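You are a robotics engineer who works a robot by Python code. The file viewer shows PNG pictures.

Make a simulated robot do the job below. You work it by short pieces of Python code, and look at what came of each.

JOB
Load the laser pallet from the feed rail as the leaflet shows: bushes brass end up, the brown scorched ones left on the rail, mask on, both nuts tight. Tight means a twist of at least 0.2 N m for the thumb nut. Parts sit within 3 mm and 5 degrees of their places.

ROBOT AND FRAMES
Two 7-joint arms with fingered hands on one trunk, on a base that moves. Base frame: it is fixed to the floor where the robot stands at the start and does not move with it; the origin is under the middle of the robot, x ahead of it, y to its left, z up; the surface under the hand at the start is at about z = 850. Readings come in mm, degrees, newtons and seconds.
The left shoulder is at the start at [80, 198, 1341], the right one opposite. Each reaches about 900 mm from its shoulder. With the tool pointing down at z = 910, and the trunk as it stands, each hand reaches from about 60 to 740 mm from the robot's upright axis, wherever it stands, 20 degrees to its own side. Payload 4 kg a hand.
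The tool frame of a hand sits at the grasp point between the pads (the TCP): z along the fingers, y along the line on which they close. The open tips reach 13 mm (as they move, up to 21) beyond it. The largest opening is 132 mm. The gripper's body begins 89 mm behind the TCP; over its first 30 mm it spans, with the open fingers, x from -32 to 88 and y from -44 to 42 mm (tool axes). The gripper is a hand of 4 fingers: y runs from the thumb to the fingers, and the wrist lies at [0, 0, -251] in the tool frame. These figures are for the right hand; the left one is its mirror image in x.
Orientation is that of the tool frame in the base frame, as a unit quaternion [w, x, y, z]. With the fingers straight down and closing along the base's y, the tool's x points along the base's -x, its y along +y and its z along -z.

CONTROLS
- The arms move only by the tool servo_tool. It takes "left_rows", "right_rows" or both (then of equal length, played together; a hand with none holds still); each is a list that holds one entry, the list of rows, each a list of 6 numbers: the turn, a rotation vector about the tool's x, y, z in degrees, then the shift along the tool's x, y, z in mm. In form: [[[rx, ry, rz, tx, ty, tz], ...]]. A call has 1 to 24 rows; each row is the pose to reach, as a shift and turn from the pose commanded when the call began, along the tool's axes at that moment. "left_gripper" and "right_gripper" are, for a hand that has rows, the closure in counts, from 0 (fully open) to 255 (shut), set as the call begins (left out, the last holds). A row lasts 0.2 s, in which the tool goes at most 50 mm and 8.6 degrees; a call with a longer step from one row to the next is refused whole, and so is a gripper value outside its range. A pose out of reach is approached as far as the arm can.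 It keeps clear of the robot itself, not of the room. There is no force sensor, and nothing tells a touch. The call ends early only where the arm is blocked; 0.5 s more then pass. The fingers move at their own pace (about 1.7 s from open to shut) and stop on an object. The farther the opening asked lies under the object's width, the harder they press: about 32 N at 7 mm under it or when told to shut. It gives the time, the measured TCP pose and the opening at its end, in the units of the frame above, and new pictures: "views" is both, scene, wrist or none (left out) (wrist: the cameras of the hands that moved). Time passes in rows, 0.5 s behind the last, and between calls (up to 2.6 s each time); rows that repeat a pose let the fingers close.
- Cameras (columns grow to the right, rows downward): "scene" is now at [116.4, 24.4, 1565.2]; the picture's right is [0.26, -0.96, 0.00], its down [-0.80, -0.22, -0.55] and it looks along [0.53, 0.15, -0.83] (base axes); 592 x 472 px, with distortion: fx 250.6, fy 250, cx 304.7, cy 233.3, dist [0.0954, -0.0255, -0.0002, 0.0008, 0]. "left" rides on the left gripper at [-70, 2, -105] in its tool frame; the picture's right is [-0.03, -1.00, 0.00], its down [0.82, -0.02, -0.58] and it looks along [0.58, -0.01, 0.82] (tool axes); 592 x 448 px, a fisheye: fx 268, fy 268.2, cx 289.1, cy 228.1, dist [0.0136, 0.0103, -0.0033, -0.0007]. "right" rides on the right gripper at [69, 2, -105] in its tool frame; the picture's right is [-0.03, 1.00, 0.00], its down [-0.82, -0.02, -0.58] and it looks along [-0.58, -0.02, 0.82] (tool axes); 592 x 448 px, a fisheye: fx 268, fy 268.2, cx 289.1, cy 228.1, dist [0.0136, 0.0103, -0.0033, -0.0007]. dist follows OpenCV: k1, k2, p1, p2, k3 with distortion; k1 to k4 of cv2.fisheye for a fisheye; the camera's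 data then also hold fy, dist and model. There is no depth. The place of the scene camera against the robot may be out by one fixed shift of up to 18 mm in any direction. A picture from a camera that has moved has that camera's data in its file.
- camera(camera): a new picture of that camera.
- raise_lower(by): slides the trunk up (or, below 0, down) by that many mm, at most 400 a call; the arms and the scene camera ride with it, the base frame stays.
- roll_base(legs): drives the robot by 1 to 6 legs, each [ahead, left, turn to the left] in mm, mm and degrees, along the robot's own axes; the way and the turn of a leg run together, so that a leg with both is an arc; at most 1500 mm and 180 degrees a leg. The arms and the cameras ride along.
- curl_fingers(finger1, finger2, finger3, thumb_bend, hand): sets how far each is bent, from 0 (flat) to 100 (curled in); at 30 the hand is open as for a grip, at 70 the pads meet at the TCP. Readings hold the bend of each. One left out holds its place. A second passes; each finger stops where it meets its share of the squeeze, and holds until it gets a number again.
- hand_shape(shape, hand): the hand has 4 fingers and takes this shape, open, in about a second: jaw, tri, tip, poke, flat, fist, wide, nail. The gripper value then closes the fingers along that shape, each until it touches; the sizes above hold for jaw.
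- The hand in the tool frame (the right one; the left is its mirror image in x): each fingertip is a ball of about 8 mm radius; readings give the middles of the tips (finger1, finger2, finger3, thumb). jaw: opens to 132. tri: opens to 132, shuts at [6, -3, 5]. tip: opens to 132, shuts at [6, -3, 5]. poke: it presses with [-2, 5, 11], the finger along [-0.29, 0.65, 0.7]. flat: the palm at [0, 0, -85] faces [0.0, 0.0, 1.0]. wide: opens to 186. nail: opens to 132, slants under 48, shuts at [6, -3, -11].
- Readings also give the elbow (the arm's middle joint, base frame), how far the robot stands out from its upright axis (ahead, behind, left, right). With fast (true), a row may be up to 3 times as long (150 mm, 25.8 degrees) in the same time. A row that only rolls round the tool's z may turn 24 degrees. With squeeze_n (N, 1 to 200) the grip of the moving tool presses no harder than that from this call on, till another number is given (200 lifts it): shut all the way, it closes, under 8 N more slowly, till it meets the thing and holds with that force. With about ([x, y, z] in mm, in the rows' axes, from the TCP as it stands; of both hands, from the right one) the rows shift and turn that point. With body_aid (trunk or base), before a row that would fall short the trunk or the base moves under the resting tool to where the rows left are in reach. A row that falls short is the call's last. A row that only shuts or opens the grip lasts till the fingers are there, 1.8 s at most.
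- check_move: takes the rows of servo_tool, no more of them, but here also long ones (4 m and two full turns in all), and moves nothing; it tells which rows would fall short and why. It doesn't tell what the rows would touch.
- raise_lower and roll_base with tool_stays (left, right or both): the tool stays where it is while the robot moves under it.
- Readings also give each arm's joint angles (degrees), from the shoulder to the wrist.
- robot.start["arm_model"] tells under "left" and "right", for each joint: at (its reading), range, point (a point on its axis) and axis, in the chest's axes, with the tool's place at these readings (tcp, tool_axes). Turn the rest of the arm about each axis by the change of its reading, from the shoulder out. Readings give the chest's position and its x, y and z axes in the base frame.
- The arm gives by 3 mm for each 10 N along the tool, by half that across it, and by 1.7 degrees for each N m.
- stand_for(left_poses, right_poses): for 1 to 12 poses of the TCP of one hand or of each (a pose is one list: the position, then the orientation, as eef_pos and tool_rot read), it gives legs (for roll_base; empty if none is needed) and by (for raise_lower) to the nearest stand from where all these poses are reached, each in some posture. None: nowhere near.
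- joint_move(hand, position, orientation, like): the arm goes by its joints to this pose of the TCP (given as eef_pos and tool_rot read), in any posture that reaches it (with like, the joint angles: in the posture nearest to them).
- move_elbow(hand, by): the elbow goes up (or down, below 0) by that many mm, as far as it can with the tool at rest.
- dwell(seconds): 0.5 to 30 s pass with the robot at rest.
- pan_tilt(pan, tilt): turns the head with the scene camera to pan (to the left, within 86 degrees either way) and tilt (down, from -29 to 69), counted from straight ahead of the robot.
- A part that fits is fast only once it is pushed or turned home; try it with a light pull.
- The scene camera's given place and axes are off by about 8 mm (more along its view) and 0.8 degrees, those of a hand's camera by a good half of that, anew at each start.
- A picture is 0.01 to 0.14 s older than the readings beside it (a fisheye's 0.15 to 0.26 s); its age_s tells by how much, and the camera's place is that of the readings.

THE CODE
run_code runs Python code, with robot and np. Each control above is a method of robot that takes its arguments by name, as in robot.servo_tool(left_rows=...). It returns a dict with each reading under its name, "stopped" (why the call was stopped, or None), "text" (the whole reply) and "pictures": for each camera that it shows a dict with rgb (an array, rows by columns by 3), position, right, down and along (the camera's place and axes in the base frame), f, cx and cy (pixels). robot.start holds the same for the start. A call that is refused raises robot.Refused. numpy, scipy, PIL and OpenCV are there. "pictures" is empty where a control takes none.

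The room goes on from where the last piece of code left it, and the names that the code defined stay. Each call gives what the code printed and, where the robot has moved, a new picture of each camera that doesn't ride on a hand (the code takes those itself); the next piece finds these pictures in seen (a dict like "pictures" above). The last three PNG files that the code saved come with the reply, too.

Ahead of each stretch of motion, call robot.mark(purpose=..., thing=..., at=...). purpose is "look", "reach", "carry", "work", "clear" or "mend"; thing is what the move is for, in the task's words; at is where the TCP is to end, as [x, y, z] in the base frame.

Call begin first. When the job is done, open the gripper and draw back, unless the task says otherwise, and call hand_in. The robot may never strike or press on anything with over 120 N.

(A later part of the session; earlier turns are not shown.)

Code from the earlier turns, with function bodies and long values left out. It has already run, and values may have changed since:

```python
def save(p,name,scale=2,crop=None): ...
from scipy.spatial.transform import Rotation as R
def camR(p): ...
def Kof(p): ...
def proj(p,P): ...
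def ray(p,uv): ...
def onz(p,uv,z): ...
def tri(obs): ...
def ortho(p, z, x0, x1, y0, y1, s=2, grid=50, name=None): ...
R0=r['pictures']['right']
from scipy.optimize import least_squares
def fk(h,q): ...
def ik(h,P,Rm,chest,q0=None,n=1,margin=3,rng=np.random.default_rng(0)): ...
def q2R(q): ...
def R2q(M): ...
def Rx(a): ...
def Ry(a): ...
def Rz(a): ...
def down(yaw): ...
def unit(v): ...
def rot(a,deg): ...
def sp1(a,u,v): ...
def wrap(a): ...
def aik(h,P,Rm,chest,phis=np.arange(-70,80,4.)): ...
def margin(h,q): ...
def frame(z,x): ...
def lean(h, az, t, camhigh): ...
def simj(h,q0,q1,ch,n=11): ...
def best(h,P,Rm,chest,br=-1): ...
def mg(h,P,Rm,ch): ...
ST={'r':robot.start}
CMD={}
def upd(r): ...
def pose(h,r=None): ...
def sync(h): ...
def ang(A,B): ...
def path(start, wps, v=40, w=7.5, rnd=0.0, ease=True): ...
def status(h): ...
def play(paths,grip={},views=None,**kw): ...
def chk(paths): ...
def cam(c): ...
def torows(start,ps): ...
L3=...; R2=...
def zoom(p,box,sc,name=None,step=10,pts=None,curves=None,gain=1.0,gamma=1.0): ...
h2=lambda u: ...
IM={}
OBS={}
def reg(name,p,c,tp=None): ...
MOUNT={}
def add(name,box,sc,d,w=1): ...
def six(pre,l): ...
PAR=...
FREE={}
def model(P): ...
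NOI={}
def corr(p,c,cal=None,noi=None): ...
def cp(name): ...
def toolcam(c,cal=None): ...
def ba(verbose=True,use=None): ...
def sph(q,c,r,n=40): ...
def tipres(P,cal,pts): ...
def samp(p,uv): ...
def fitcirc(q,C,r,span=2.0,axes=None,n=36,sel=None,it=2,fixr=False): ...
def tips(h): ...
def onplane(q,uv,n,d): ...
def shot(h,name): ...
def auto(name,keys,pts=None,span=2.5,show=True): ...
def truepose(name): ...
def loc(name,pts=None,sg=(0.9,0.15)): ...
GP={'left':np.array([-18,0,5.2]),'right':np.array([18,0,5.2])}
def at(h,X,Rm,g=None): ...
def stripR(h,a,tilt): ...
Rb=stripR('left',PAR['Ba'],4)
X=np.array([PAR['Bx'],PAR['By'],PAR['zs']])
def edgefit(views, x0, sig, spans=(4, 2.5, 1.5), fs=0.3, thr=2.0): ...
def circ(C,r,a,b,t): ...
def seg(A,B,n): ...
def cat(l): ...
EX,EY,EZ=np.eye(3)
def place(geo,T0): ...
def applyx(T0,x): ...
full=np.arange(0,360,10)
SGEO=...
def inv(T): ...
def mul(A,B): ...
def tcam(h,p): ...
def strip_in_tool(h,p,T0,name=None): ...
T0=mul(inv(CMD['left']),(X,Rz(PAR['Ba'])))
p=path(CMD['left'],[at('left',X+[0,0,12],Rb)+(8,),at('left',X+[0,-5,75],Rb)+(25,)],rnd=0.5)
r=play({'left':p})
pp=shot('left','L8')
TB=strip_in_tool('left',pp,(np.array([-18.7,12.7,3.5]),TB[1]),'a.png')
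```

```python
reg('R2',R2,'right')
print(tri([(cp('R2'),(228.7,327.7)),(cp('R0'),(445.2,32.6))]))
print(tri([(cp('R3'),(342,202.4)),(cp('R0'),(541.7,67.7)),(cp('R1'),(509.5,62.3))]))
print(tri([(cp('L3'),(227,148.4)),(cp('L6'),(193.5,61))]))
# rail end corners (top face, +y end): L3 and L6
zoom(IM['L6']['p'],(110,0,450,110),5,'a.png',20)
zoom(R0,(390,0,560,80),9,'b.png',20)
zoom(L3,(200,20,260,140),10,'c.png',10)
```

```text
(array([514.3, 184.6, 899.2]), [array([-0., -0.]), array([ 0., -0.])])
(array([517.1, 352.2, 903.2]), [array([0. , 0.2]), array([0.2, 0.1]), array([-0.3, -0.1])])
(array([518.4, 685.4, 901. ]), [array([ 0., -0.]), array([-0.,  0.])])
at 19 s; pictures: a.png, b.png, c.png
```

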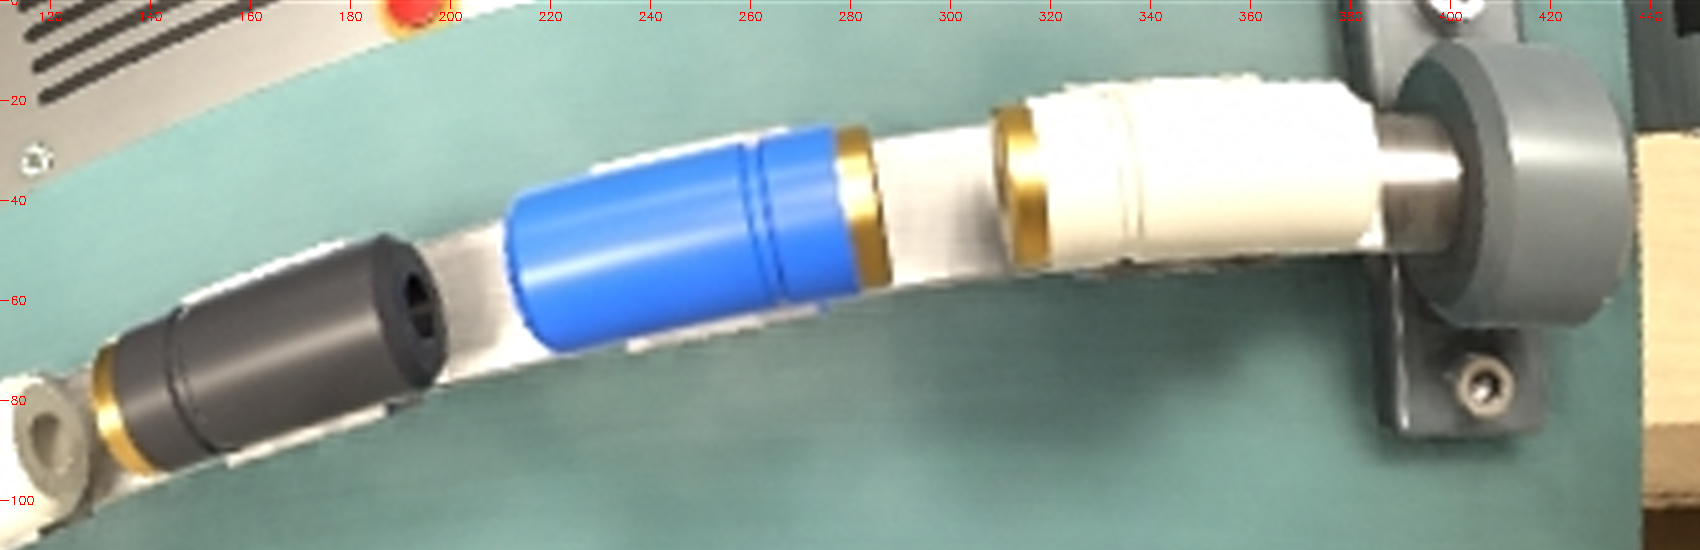

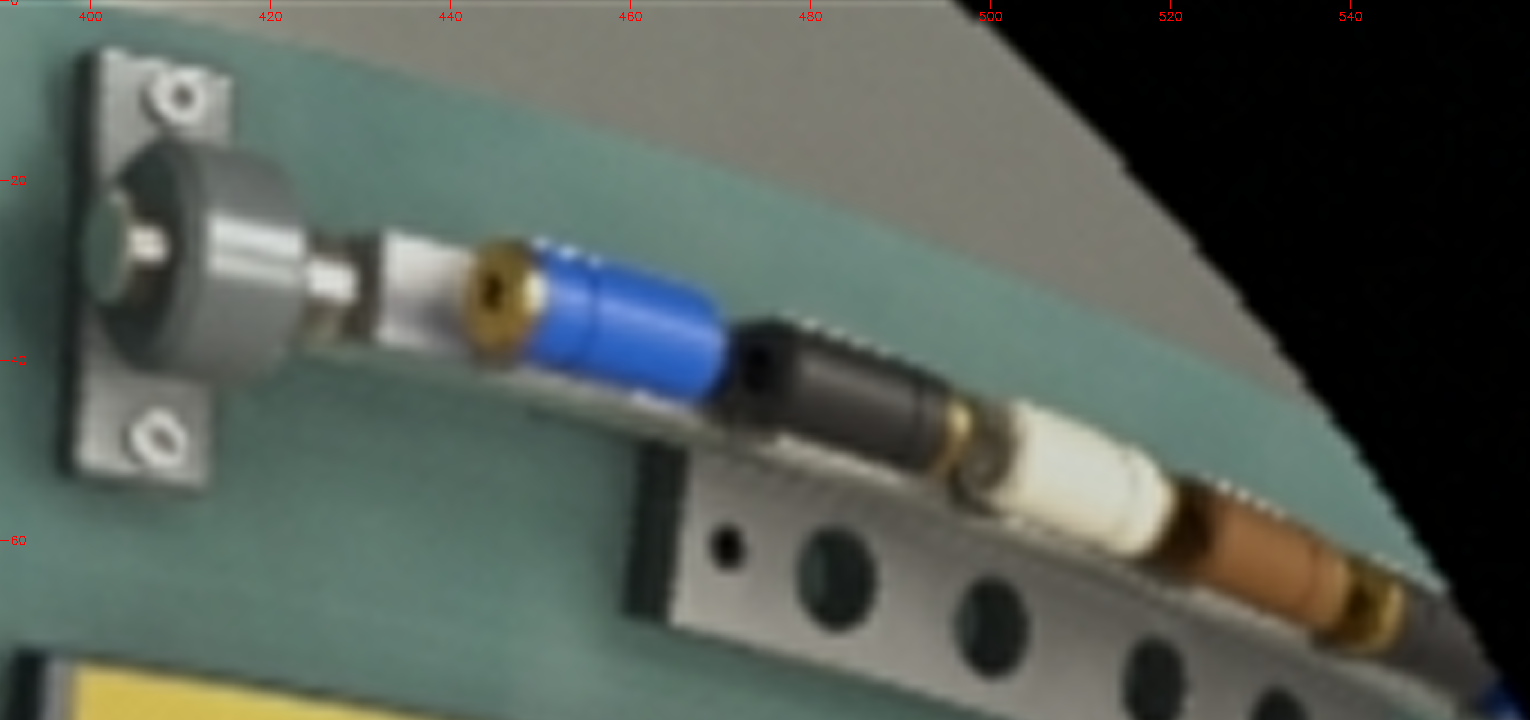

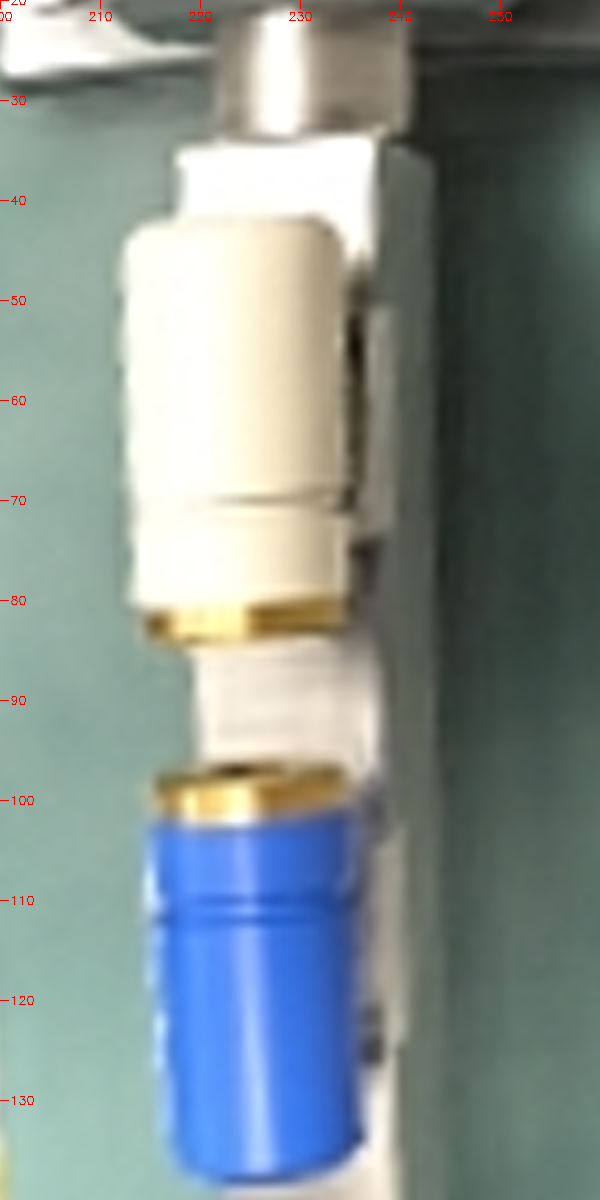

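```python
BUSH={1:('cream',-1),2:('blue',1),3:('black',-1),4:('cream',-1),5:('brown',-1),6:('black',-1),7:('blue',1),8:('cream',1),9:('blue',1),10:('black',-1),11:('brown',1),12:('cream',1),13:('black',1),14:('blue',-1)}
def bushgeo(q,C,ax,Lb=32.,rb=8.,rc=7.4,parts='sbec',srange=(-13,11)):
    # C centre, ax toward the brass end
    ax=unit(ax); v=q['position']-C; vp=v-ax*(v@ax); D=np.linalg.norm(vp); e1=vp/D; e2=np.cross(ax,e1); th=np.degrees(np.arccos(rb/D)); o=[]
    hl=Lb/2; front=np.linspace(-62,62,11); back=np.linspace(112,248,11)
    if 's' in parts:
        for sg in (1,-1):
            n=e1*np.cos(np.radians(th))+sg*e2*np.sin(np.radians(th)); o.append(seg(C+ax*srange[0]+n*rb,C+ax*srange[1]+n*rb,12))
    if 'c' in parts: o.append(circ(C+ax*(hl-3),rb-.2,e1,e2,front))
    if 'b' in parts: o.append(circ(C+ax*hl,rc-.2,e1,e2,back if v@ax>hl+12 else front))
    if 'e' in parts: o.append(circ(C-ax*hl,rb-1.2,e1,e2,back if -v@ax>hl+12 else front))
    return cat(o)
BP={}
for i,(col,sg) in BUSH.items():
    y=200.5+(14-i)*42.6; C0=np.array([515.5+(y-200)*0.0066,y,901.5])
    vs={1:['L3','L6'],2:['L3','L6'],3:['L3','L6'],4:['L3','L6'],5:['L3','L6'],6:['L3'],7:['L3','R3'],8:['L3','R3'],9:['R3','R1'],10:['R3','R1']}.get(i,['R3','R0'])
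    views=[(cp(n),(lambda x,q=cp(n):bushgeo(q,C0+x[:3],[0,sg,0],32+x[3],8+x[4]))) for n in vs]
    x,info=edgefit(views,np.zeros(5),[2,4,1.5,.5,.2],spans=(3,2,1.2)); BP[i]=C0+x[:3]; print(i,col,BP[i],x[3:].round(2).tolist(),info)
for n,nm,box in (('L6','a.png',(0,0,450,170)),('R3','b.png',(300,0,400,350)),('L3','c.png',(190,20,290,370))):
    q=cp(n); zoom(q,box,4,nm,20,pts=np.concatenate([proj(q,bushgeo(q,BP[i],[0,BUSH[i][1],0])[0]) for i in BP]))
```

```text
1 cream [519.2 753.4 900.5] [-0.23, -0.06] {'n': 99, 'N': 114, 'med': 0.16, 'inl': 0.95, 'sd': [0.05, 0.05, 0.25, 0.08, 0.04]}
2 blue [519.  711.6 900.9] [-0.6, -0.37] {'n': 113, 'N': 114, 'med': 0.21, 'inl': 0.9, 'sd': [0.06, 0.07, 0.44, 0.11, 0.05]}
3 black [518.5 668.6 898.5] [-0.03, -0.16] {'n': 111, 'N': 114, 'med': 0.21, 'inl': 0.92, 'sd': [0.06, 0.19, 0.41, 0.12, 0.04]}
4 cream [517.9 626.1 898.8] [-0.45, 0.34] {'n': 83, 'N': 114, 'med': 0.29, 'inl': 0.93, 'sd': [0.07, 0.38, 0.47, 0.2, 0.06]}
5 brown [517.8 582.4 898.7] [2.18, -0.06] {'n': 92, 'N': 114, 'med': 0.26, 'inl': 0.83, 'sd': [0.06, 0.55, 0.51, 0.27, 0.05]}
6 black [517.9 542.2 900.5] [-0.57, -0.29] {'n': 47, 'N': 57, 'med': 0.15, 'inl': 0.96, 'sd': [0.4, 1.76, 1.67, 0.44, 0.1]}
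7 blue [517.2 498.3 899.8] [-2.29, -0.08] {'n': 97, 'N': 114, 'med': 0.28, 'inl': 0.77, 'sd': [0.09, 0.19, 0.15, 0.4, 0.09]}
8 cream [517.3 456.7 897.6] [-0.34, 1.18] {'n': 97, 'N': 114, 'med': 0.25, 'inl': 0.8, 'sd': [0.08, 0.19, 0.16, 0.35, 0.08]}
9 blue [518.1 406.4 906.7] [-1.69, -0.3] {'n': 101, 'N': 114, 'med': 0.17, 'inl': 0.94, 'sd': [0.19, 0.79, 0.9, 0.31, 0.07]}
10 black [516.4 369.6 900.4] [0.09, -0.23] {'n': 101, 'N': 114, 'med': 0.18, 'inl': 0.91, 'sd': [0.14, 0.42, 0.59, 0.21, 0.07]}
11 brown [516.1 327.3 900.4] [-0.47, -0.16] {'n': 107, 'N': 114, 'med': 0.2, 'inl': 0.88, 'sd': [0.12, 0.26, 0.5, 0.18, 0.06]}
12 cream [514.7 287.  897.3] [-1.77, 0.08] {'n': 101, 'N': 114, 'med': 0.21, 'inl': 0.87, 'sd': [0.09, 0.15, 0.3, 0.18, 0.06]}
13 black [514.8 242.9 898.2] [-0.03, -0.24] {'n': 107, 'N': 114, 'med': 0.16, 'inl': 0.92, 'sd': [0.07, 0.06, 0.25, 0.12, 0.05]}
14 blue [514.6 200.4 898.4] [0.08, -0.06] {'n': 99, 'N': 114, 'med': 0.21, 'inl': 0.92, 'sd': [0.08, 0.07, 0.17, 0.14, 0.07]}
at 19 s; pictures: a.png, b.png, c.png
```

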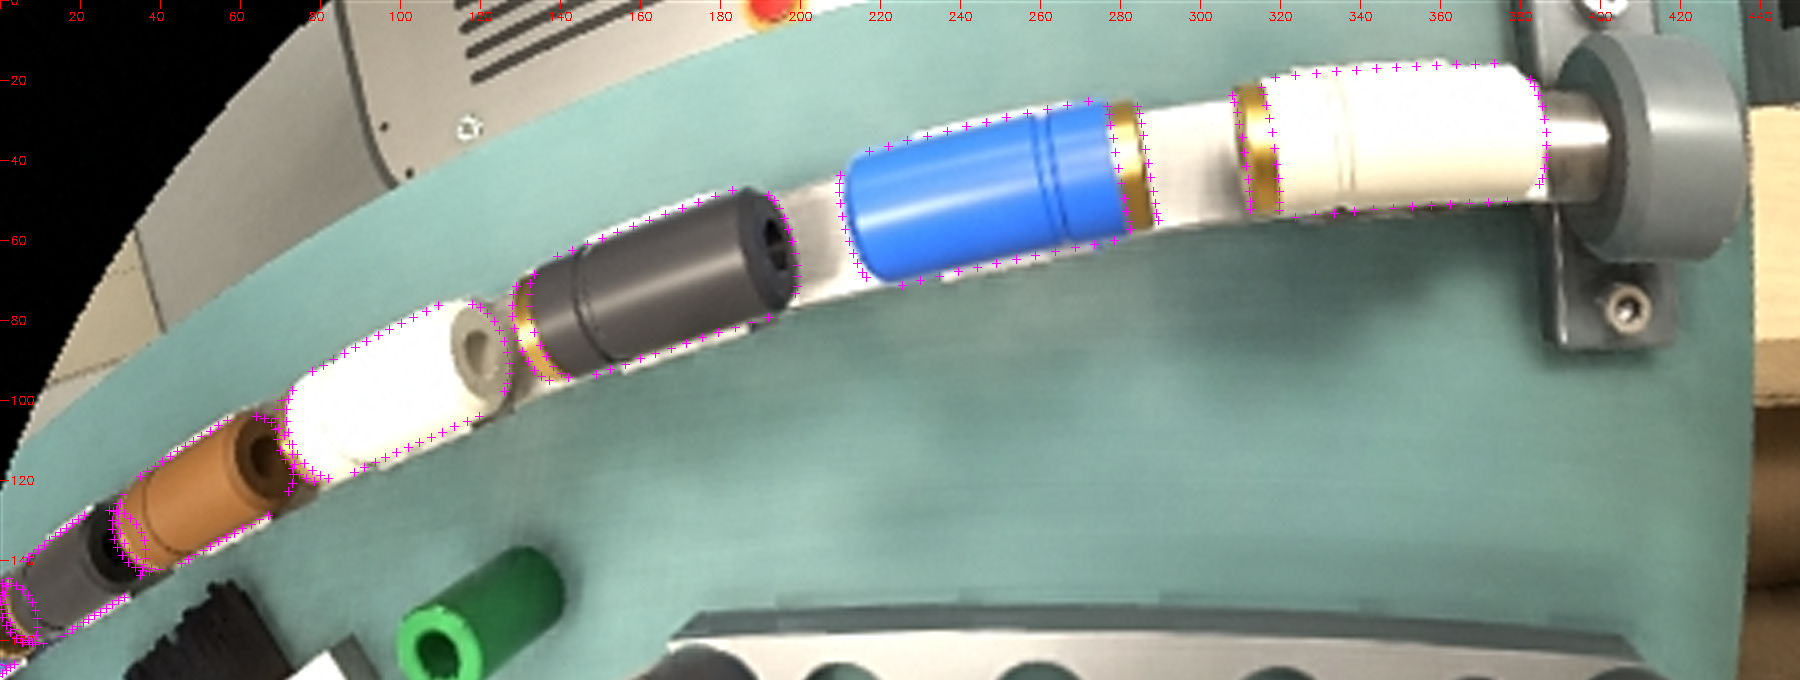

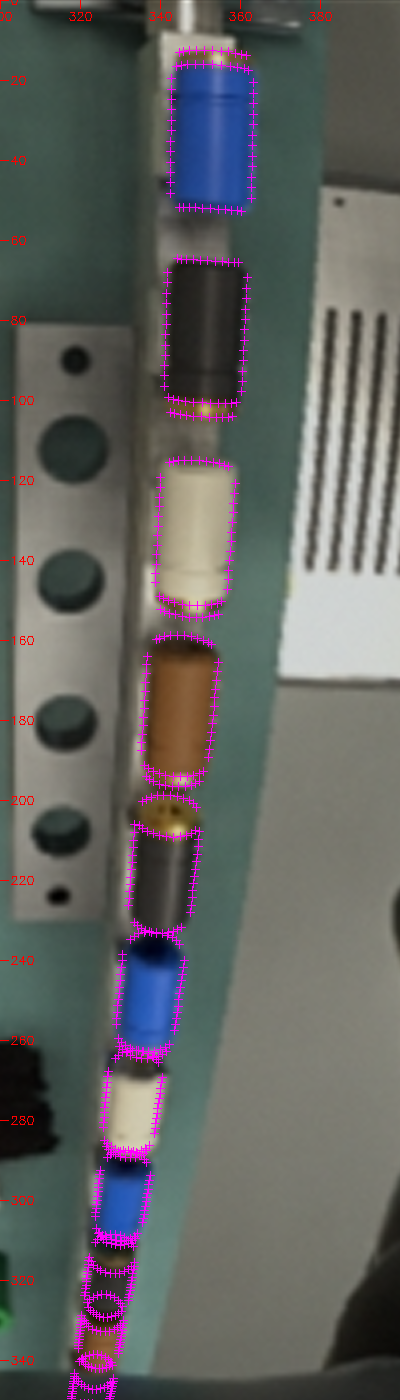

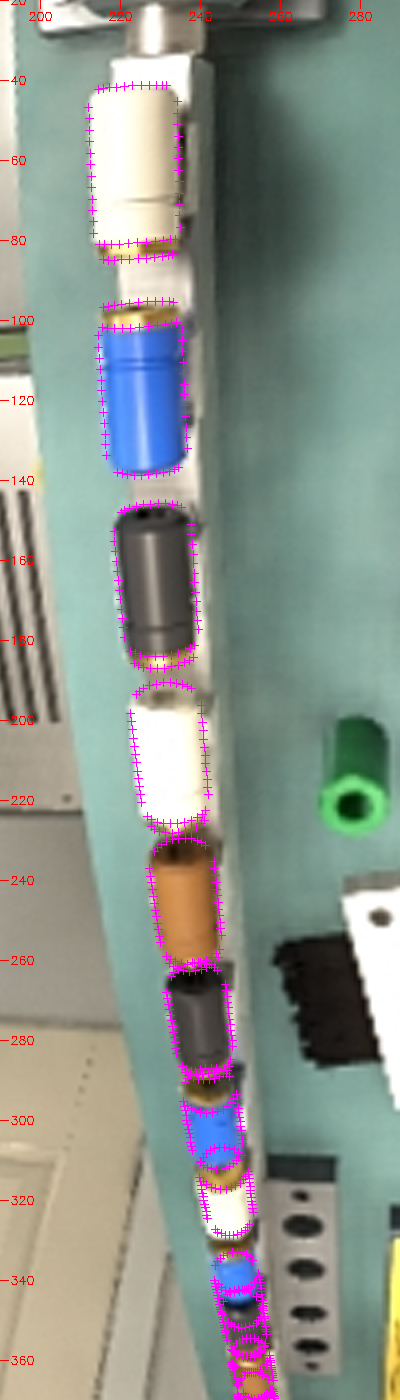

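```python
robot.mark(purpose='reach',thing='nest strip',at=[556,329,866])
sync('right'); Xc=np.array([PAR['Cx'],PAR['Cy'],PAR['zs']]); Rc=stripR('right',PAR['Ca'],0)
p=path(CMD['right'],[at('right',Xc+[2,0,60],Rc)],v=30)
chk({'right':p})
r=play({'right':p},grip={'right':77},squeeze_n=15)
r=upd(robot.curl_fingers(finger2=100,finger3=100,hand='right')); print(tips('right'),r['right_bend'])
pp=shot('right','R7'); auto('R7',['C1','C2','C3','C4'])
q=cp('R7'); M=model(PAR)
zoom(pp,(0,0,592,448),2.5,'a.png',50,gamma=0.8,pts=proj(q,[M[k] for k in M if k[0] in 'pt']),curves=[sph(toolcam('right'),c,8) for c in tips('right')])
```

```text
right 14 every row is in reach
right fingertips at the last pose, as now bent (base frame): [[540.0, 402.0, 920.0], [576.0, 402.0, 920.0], [575.0, 254.0, 920.0], [539.0, 254.0, 920.0]]
right t 22.7 P [556.4 328.2 926. ] err [-1.2 -0.4 -0.2] rot err [-0.2 -0.1  0. ] gap 91.7 q [-24.4 -24.4  58.4  71.2 130.9 132.8  65.7] stopped None
[[ 18.   53.8   6.1]
 [-17.7  24.3   3.4]
 [-17.8 -24.3   4.3]
 [ 18.  -53.4   5.1]] [42.0, 61.0, 61.0, 44.0]
C1 [1.33, -0.37] 17.34 0.07 ; C2 [1.43, -0.28] 17.19 0.1 ; C3 [1.42, -0.11] 17.3 0.1 ; C4 [1.21, -0.09] 17.57 0.12 ;
at 24 s; pictures: scene, a.png
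```

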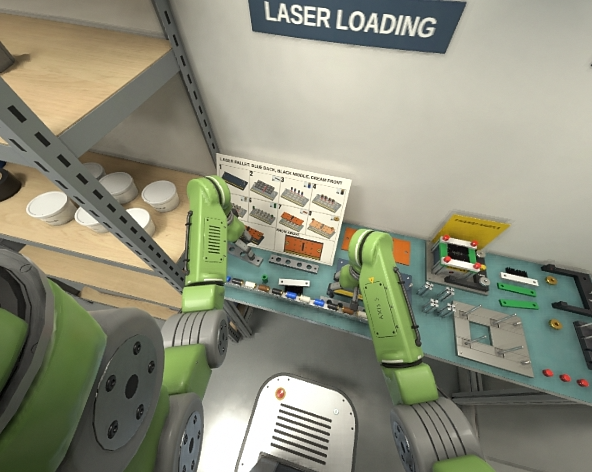

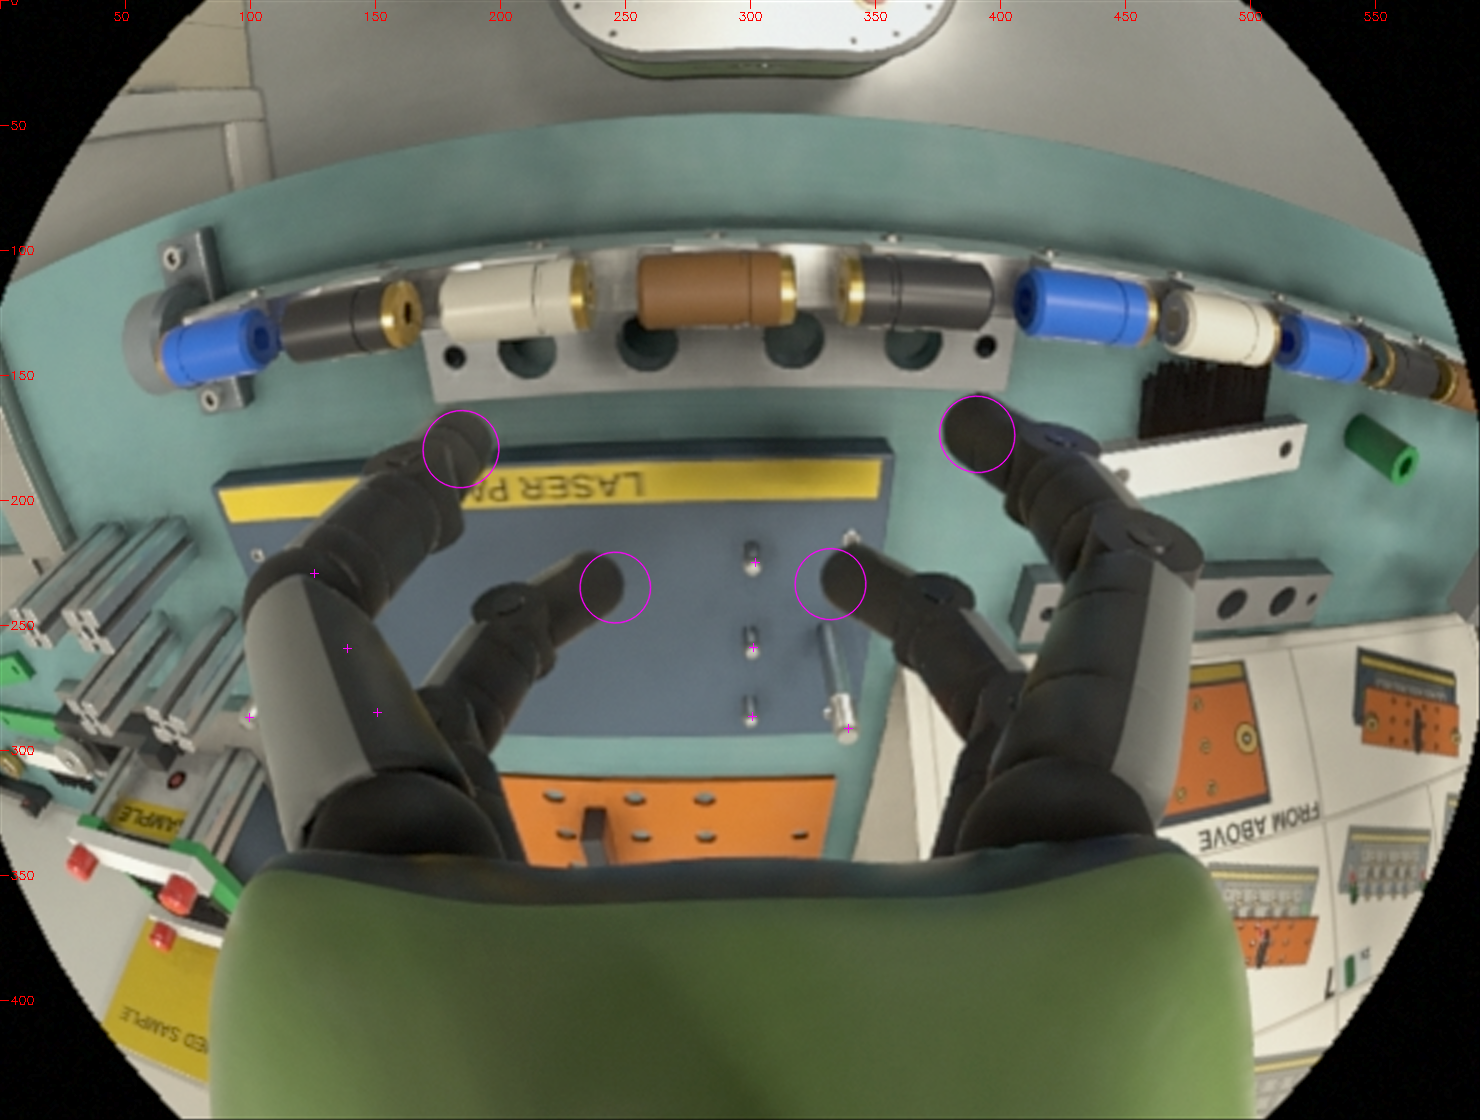

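```python
pp=shot('right','R7'); OBS['R7']={}; auto('R7',['C0','C1','C2','C3','C4','C5','A4','A3'])
zoom(pp,(270,180,590,310),5,'a.png',20,gamma=0.8)
zoom(pp,(70,130,270,310),5,'b.png',20,gamma=0.8)
print(pp['position'],IM['R7']['tp'][0])
```

```text
C0 [1.39, -0.43] 6.97 0.06 ; C1 [1.35, -0.38] 17.31 0.1 ; C2 [1.54, -0.35] 17.05 0.14 ; C3 [1.46, -0.1] 17.24 0.09 ; C4 [1.39, -0.09] 17.34 0.07 ; C5 [1.52, -0.0] 7.01 0.1 ; A4 [2.54, 1.59] 16.51 0.17 ; A3 [2.28, 1.11] 16.51 0.1 ; 
[ 489.8  330.2 1029.8] [556.3 328.3 926. ]
at 24 s; pictures: a.png, b.png
```

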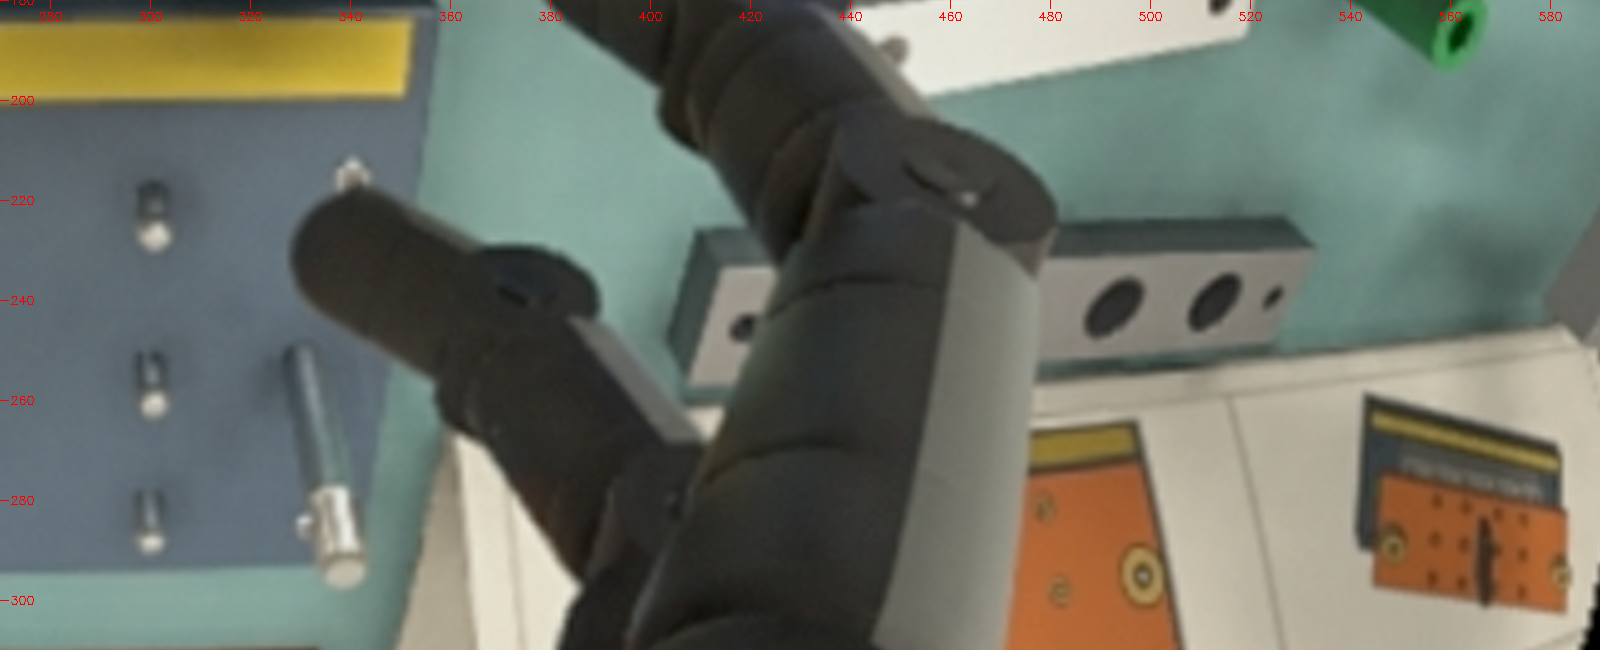

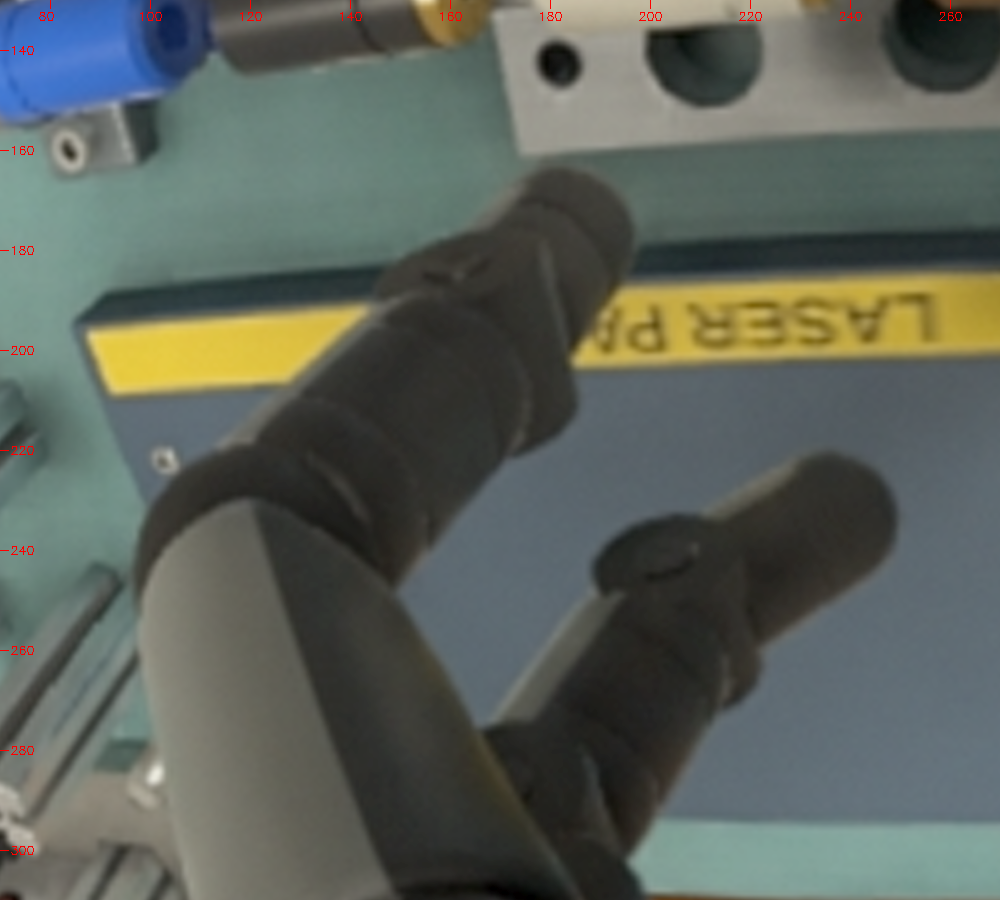

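```python
add('R7',(270,180),5,{'pLF':(154,236),'pLM':(153,403),'pLB':(150,541),'tL':(345,571),'yL0':(412,24),'yL1':(405,95),'A5':(1273,297),'A0':(745,328),'sp1':(1458,36)})
add('R7',(70,130),5,{'sFR':(164,461)})
ba()
CMD['right']=truepose('R7'); Xc=np.array([PAR['Cx'],PAR['Cy'],PAR['zs']])
p=path(CMD['right'],[at('right',Xc+[0.5,0,16],Rc)],v=15)
r=play({'right':p}); print(tips('right'),r['right_bend'])
pp=shot('right','R8'); zoom(pp,(90,80,500,300),4,'a.png',20,gamma=0.8)
```

```text
{'Ax': (639.39, 0.51), 'Ay': (526.17, 0.46), 'Aa': (-0.43, 0.11), 'Bx': (602.95, 0.58), 'By': (714.81, 0.56), 'Ba': (-10.81, 0.11), 'Cx': (537.75, 0.48), 'Cy': (328.72, 0.41), 'Ca': (-0.35, 0.09), 'zs': (861.26, 0.68), 'd1': (20.02, 0.07), 'd2': (54.08, 0.1), 'd3': (76.1, 0.11), 'Px': (640.2, 0.5), 'Py': (260.66, 0.42), 'Pa': (-0.41, 0.09), 'zp': (852.0, 200.0), 'zpin': (872.6, 0.71), 'row': (35.05, 0.12), 'ds': (102.95, 0.23), 'zt': (910.85, 0.7), 'rt': (8.15, 0.22)}
left [0.31, -0.23, 5.37, -0.26, 0.02, 0.01] [0.45, 0.48, 0.37, 0.15, 0.14, 0.1]
right [-2.32, 5.17, -10.34, -0.0, 0.92, 0.3] [0.36, 0.44, 0.42, 0.11, 0.1, 0.08]
R0 rms 0.16 [0.08, 0.47, 0.14, -0.05, -0.09, 0.06] []
R1 rms 0.23 [-0.8, 0.12, 1.0, 0.1, 0.01, -0.02] [('tL', [1.3, 0.6])]
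R3 rms 0.14 [1.32, -0.83, -1.34, -0.03, 0.04, 0.07] []
L3 rms 0.12 [0.54, -0.06, -0.13, -0.07, -0.01, 0.04] []
L6 rms 0.06 [-0.07, -0.11, 0.74, -0.03, 0.02, -0.01] []
R7 rms 0.19 [-0.97, 0.35, -0.54, -0.07, 0.03, 0.04] []
{'sFR': [601.5, 152.9, 862.2], 'sBR': [683.8, 152.1, 862.4], 'sFL': [603.2, 369.8, 861.5], 'sBL': [685.0, 368.5, 862.3], 'br0': [582.4, 466.2, 857.3], 'yL0': [575.0, 376.3, 862.9], 'yL1': [588.3, 376.5, 862.1], 'br1': [567.4, 545.0, 857.5], 'sp1': [560.0, 600.3, 879.4]}
right t 25.1 P [557.3 327.6 882.8] err [ 1.  -1.   0.3] rot err [0.2 0.2 0.1] gap 93.4 q [-23.9 -21.4  50.2  70.7 137.2 123.7  71.1] stopped None
[[ 18.   53.8   6.1]
 [-17.7   6.1  -2.5]
 [-17.8  -6.   -3.2]
 [ 18.  -53.4   5.1]] [42.0, 73.0, 73.0, 44.0]
at 25 s; pictures: scene, a.png
```

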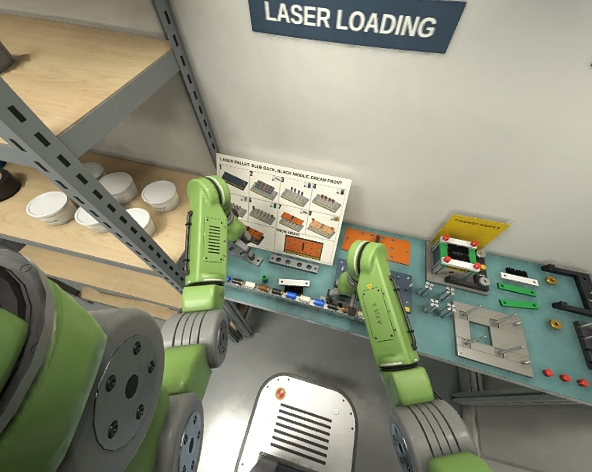

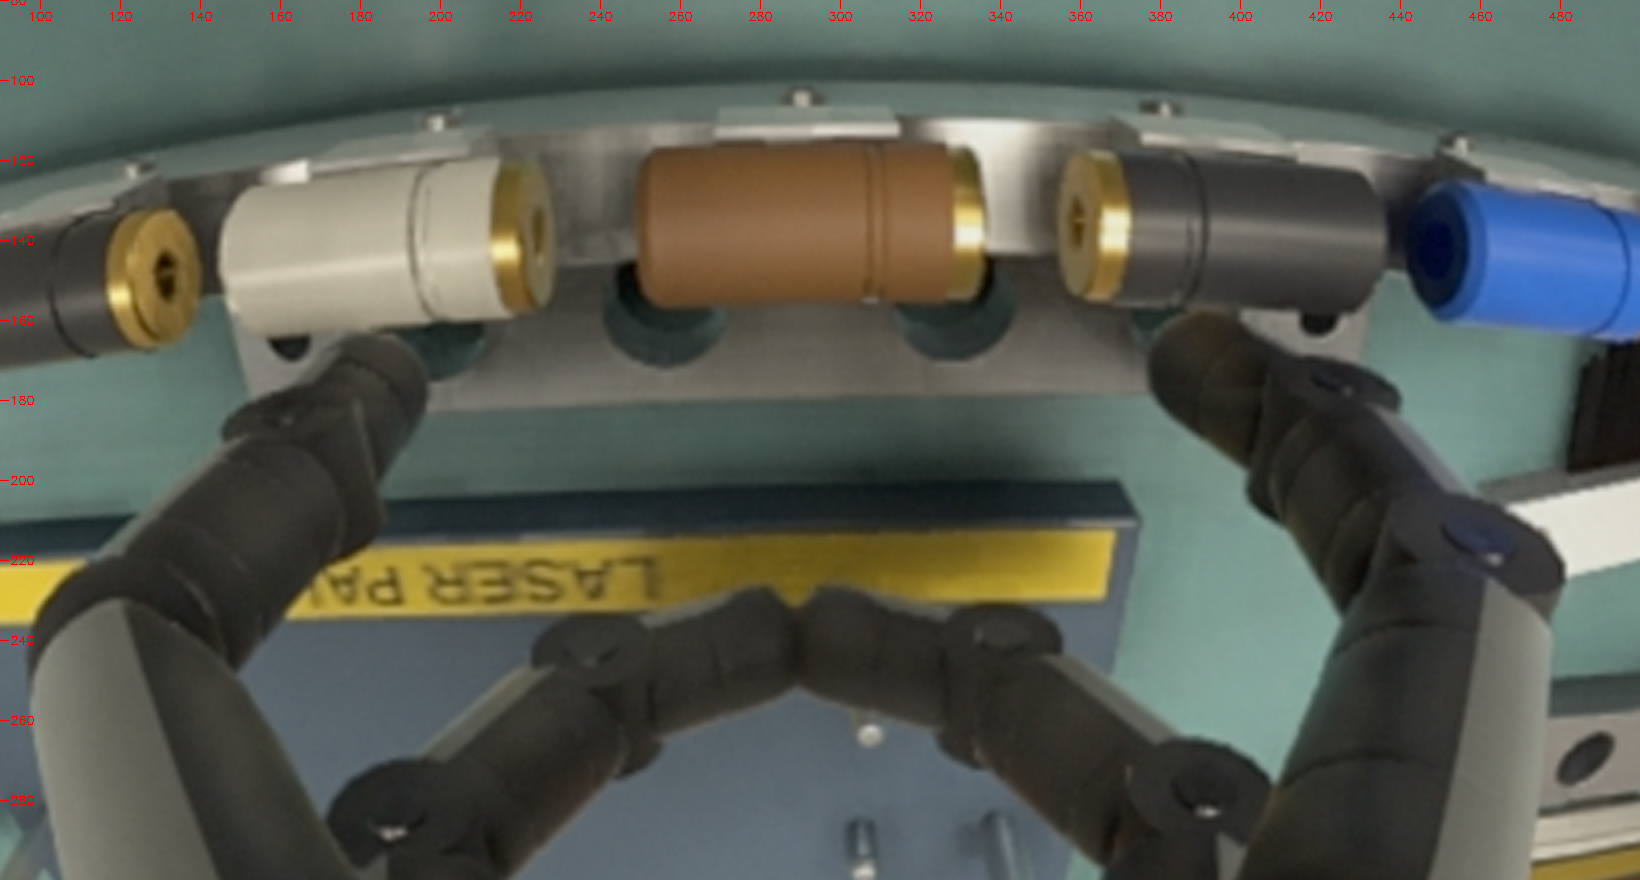

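```python
def locedge(name,geo,spans=(4,2.5,1.2),sg=(0.9,0.12),show=None):
    # geo in the base frame; solves the pose reading's error
    P,Rm=IM[name]['tp']; h=IM[name]['c']; q=tcam(h,IM[name]['p'])
    def fn(n):
        Rt=R.from_rotvec(n[3:],degrees=True).as_matrix()@Rm; return (geo[0]-P-n[:3])@Rt,geo[1]@Rt
    n,info=edgefit([(q,fn)],np.zeros(6),[sg[0]]*3+[sg[1]]*3,spans=spans); NOI[name]=n; print('loc',name,n.round(2).tolist(),info)
    if show: zoom(IM[name]['p'],show[1],show[2],show[0],20,pts=proj(q,fn(n)[0]),gamma=0.8)
    return truepose(name)
def tf(T,geo): return geo[0]@T[1].T+T[0],geo[1]@T[1].T
g=tf((Xc,Rz(PAR['Ca'])),cat([circ(np.array([0,d,0]),8.6,EX,EY,np.arange(-70,71,10)) for d in (-20,20)]+[seg([14,-40,0],[14,40,0],20)]+[circ(np.array([0,d,0]),3.5,EX,EY,np.arange(-70,71,20)) for d in (-76.1,76.1)]+[seg([3,d,0],[8,d,0],3) for d in(-85,85)]))
CMD['right']=locedge('R8',g)
GP['right']=np.array([18,0.2,5.5])
p=path(CMD['right'],[at('right',Xc+[0,0,0.3],Rc)],v=7)
r=play({'right':p}); print(tips('right'),r['right_bend'])
r=upd(robot.curl_fingers(finger1=46,thumb_bend=47,hand='right')); print(tips('right'),r['right_bend'],r['right_finger_gap'])
pp=cam('right'); zoom(pp,(90,80,500,300),4,'a.png',20,gamma=0.8)
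```

```text
loc R8 [1.49, -2.07, 1.34, 0.1, -0.06, -0.03] {'n': 72, 'N': 72, 'med': 0.19, 'inl': 0.89, 'sd': [0.09, 0.09, 0.12, 0.11, 0.14, 0.06]}
right t 26.1 P [557.6 330.8 868.7] err [1.9 2.4 1.6] rot err [-0.1 -0.2 -0.4] gap 92.8 q [-24.8 -20.   47.4  70.2 138.5 120.4  74.5] stopped None
[[ 19.3  53.    6.1]
 [-17.8   4.7  -4. ]
 [-17.7  -5.5  -3.5]
 [ 18.  -53.4   5.1]] [42.0, 74.0, 74.0, 44.0]
[[ 18.3  58.7   3.8]
 [-18.3   5.2  -7.6]
 [-17.9  -5.9  -6.1]
 [ 17.8 -41.7   4.1]] [39.0, 74.0, 74.0, 48.0] 86.8
at 27 s; pictures: scene, a.png
```

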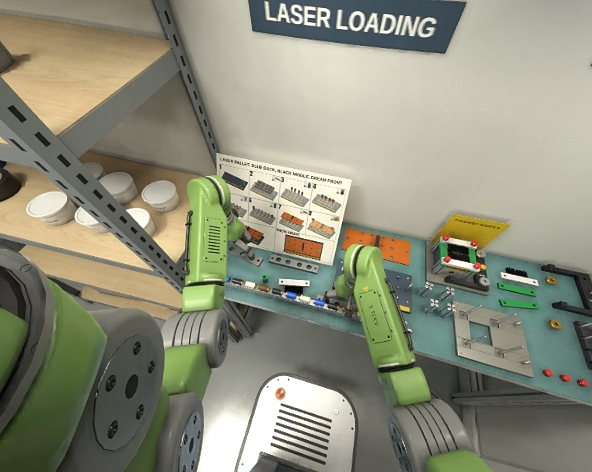

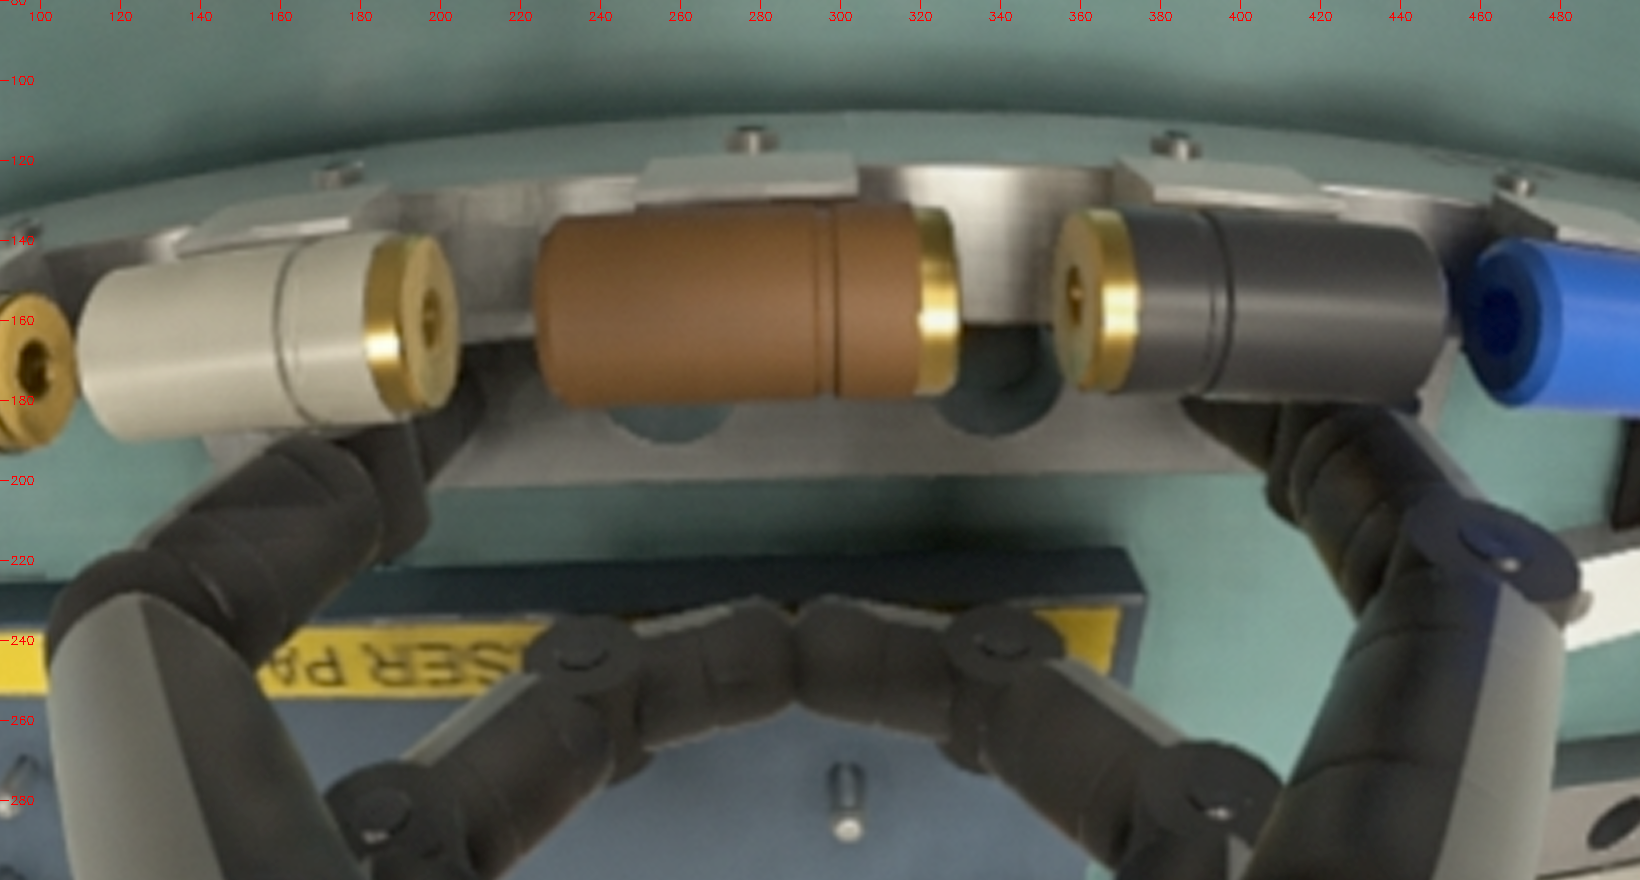

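```python
pp=shot('right','R9'); print(ST['r']['time_s'],pp['age_s'],IM['R8']['p']['age_s'],IM['R7']['p']['age_s'],pose('right')[0])
add('R8',(90,80),4,{'pLF':(869,734),'pLM':(863,870),'yL0':(1119,530),'yL1':(1106,600)})
add('R9',(90,80),4,{'pLF':(848,828),'yL0':(1122,607)})
M=model(PAR); PT={**M,**FREE}
for n in ('R8','R9'):
    q=corr(IM[n]['p'],'right')
    for k,(u,w) in OBS[n].items(): print(n,k,(onz(q,u,PT[k][2])[0]-PT[k]).round(1))
HG=cat([circ(np.array([0,d,0]),8.6,EX,EY,np.arange(-40,41,10)) for d in (-20,20)]+[seg([14,-40,0],[14,40,0],20)])
q=tcam('right',pp); T0=(np.array([18,8.3,4]),Rc.T@Rz(PAR['Ca']))
x,info=edgefit([(q,place(HG,T0))],np.zeros(6),[2,3,2,.5,1,1],spans=(6,4,2)); print(applyx(T0,x)[0],x,info); TC=applyx(T0,x)
print(mul(pose('right'),TC)[0])
```

```text
27.2 0.226 0.235 0.231 [558.3 331.2 865. ]
R8 pLF [-2.  -0.4  0. ]
R8 pLM [-3.3 -0.5  0. ]
R8 yL0 [-2.4 -0.6  0. ]
R8 yL1 [-1.9 -0.8  0. ]
R9 pLF [ 1.3 -0.5  0. ]
R9 yL0 [-0.4 -0.1  0. ]
[18.8  5.3  3.2] [ 0.8 -3.  -0.8  0.   1.3 -0. ] {'n': 38, 'N': 38, 'med': 0.18, 'inl': 0.97, 'sd': [0.34, 0.13, 0.72, 0.48, 1.24, 0.29]}
[539.6 336.8 861.8]
at 27 s; pictures: none, as the robot has not moved
```

```python
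q=cp('R8'); zoom(IM['R8']['p'],(140,130,450,290),5,'a.png',20,pts=np.r_[proj(q,g[0]),proj(q,[PT[k] for k in OBS['R8']])],gamma=0.7)
q=corr(IM['R8']['p'],'right'); zoom(IM['R8']['p'],(140,130,450,290),5,'b.png',20,pts=np.r_[proj(q,g[0]),proj(q,[PT[k] for k in OBS['R8']])],gamma=0.7)
for n in ('R7','R8','R9','L6','L7','L8'):
    h=IM[n]['c']; P,Rm=IM[n]['tp']; p_=IM[n]['p']; print(n,(Rm.T@(p_['position']-P)-MOUNT[h][0]).round(2).tolist(),R.from_matrix(Rm.T@camR(p_)@MOUNT[h][1].T).as_rotvec(degrees=True).round(2).tolist())
```

```text
R7 [-3.87, -0.94, 1.14] [-0.08, 0.1, 0.07]
R8 [-1.05, -2.22, 1.29] [-0.01, -0.09, 0.0]
R9 [0.77, -1.01, 0.0] [0.07, -0.07, 0.0]
L6 [0.89, -1.62, 2.1] [-0.18, -0.01, 0.1]
L7 [-0.98, 0.17, 0.97] [0.0, -0.01, 0.03]
L8 [2.41, 1.78, 0.97] [0.08, 0.05, 0.05]
at 27 s; pictures: a.png, b.png
```

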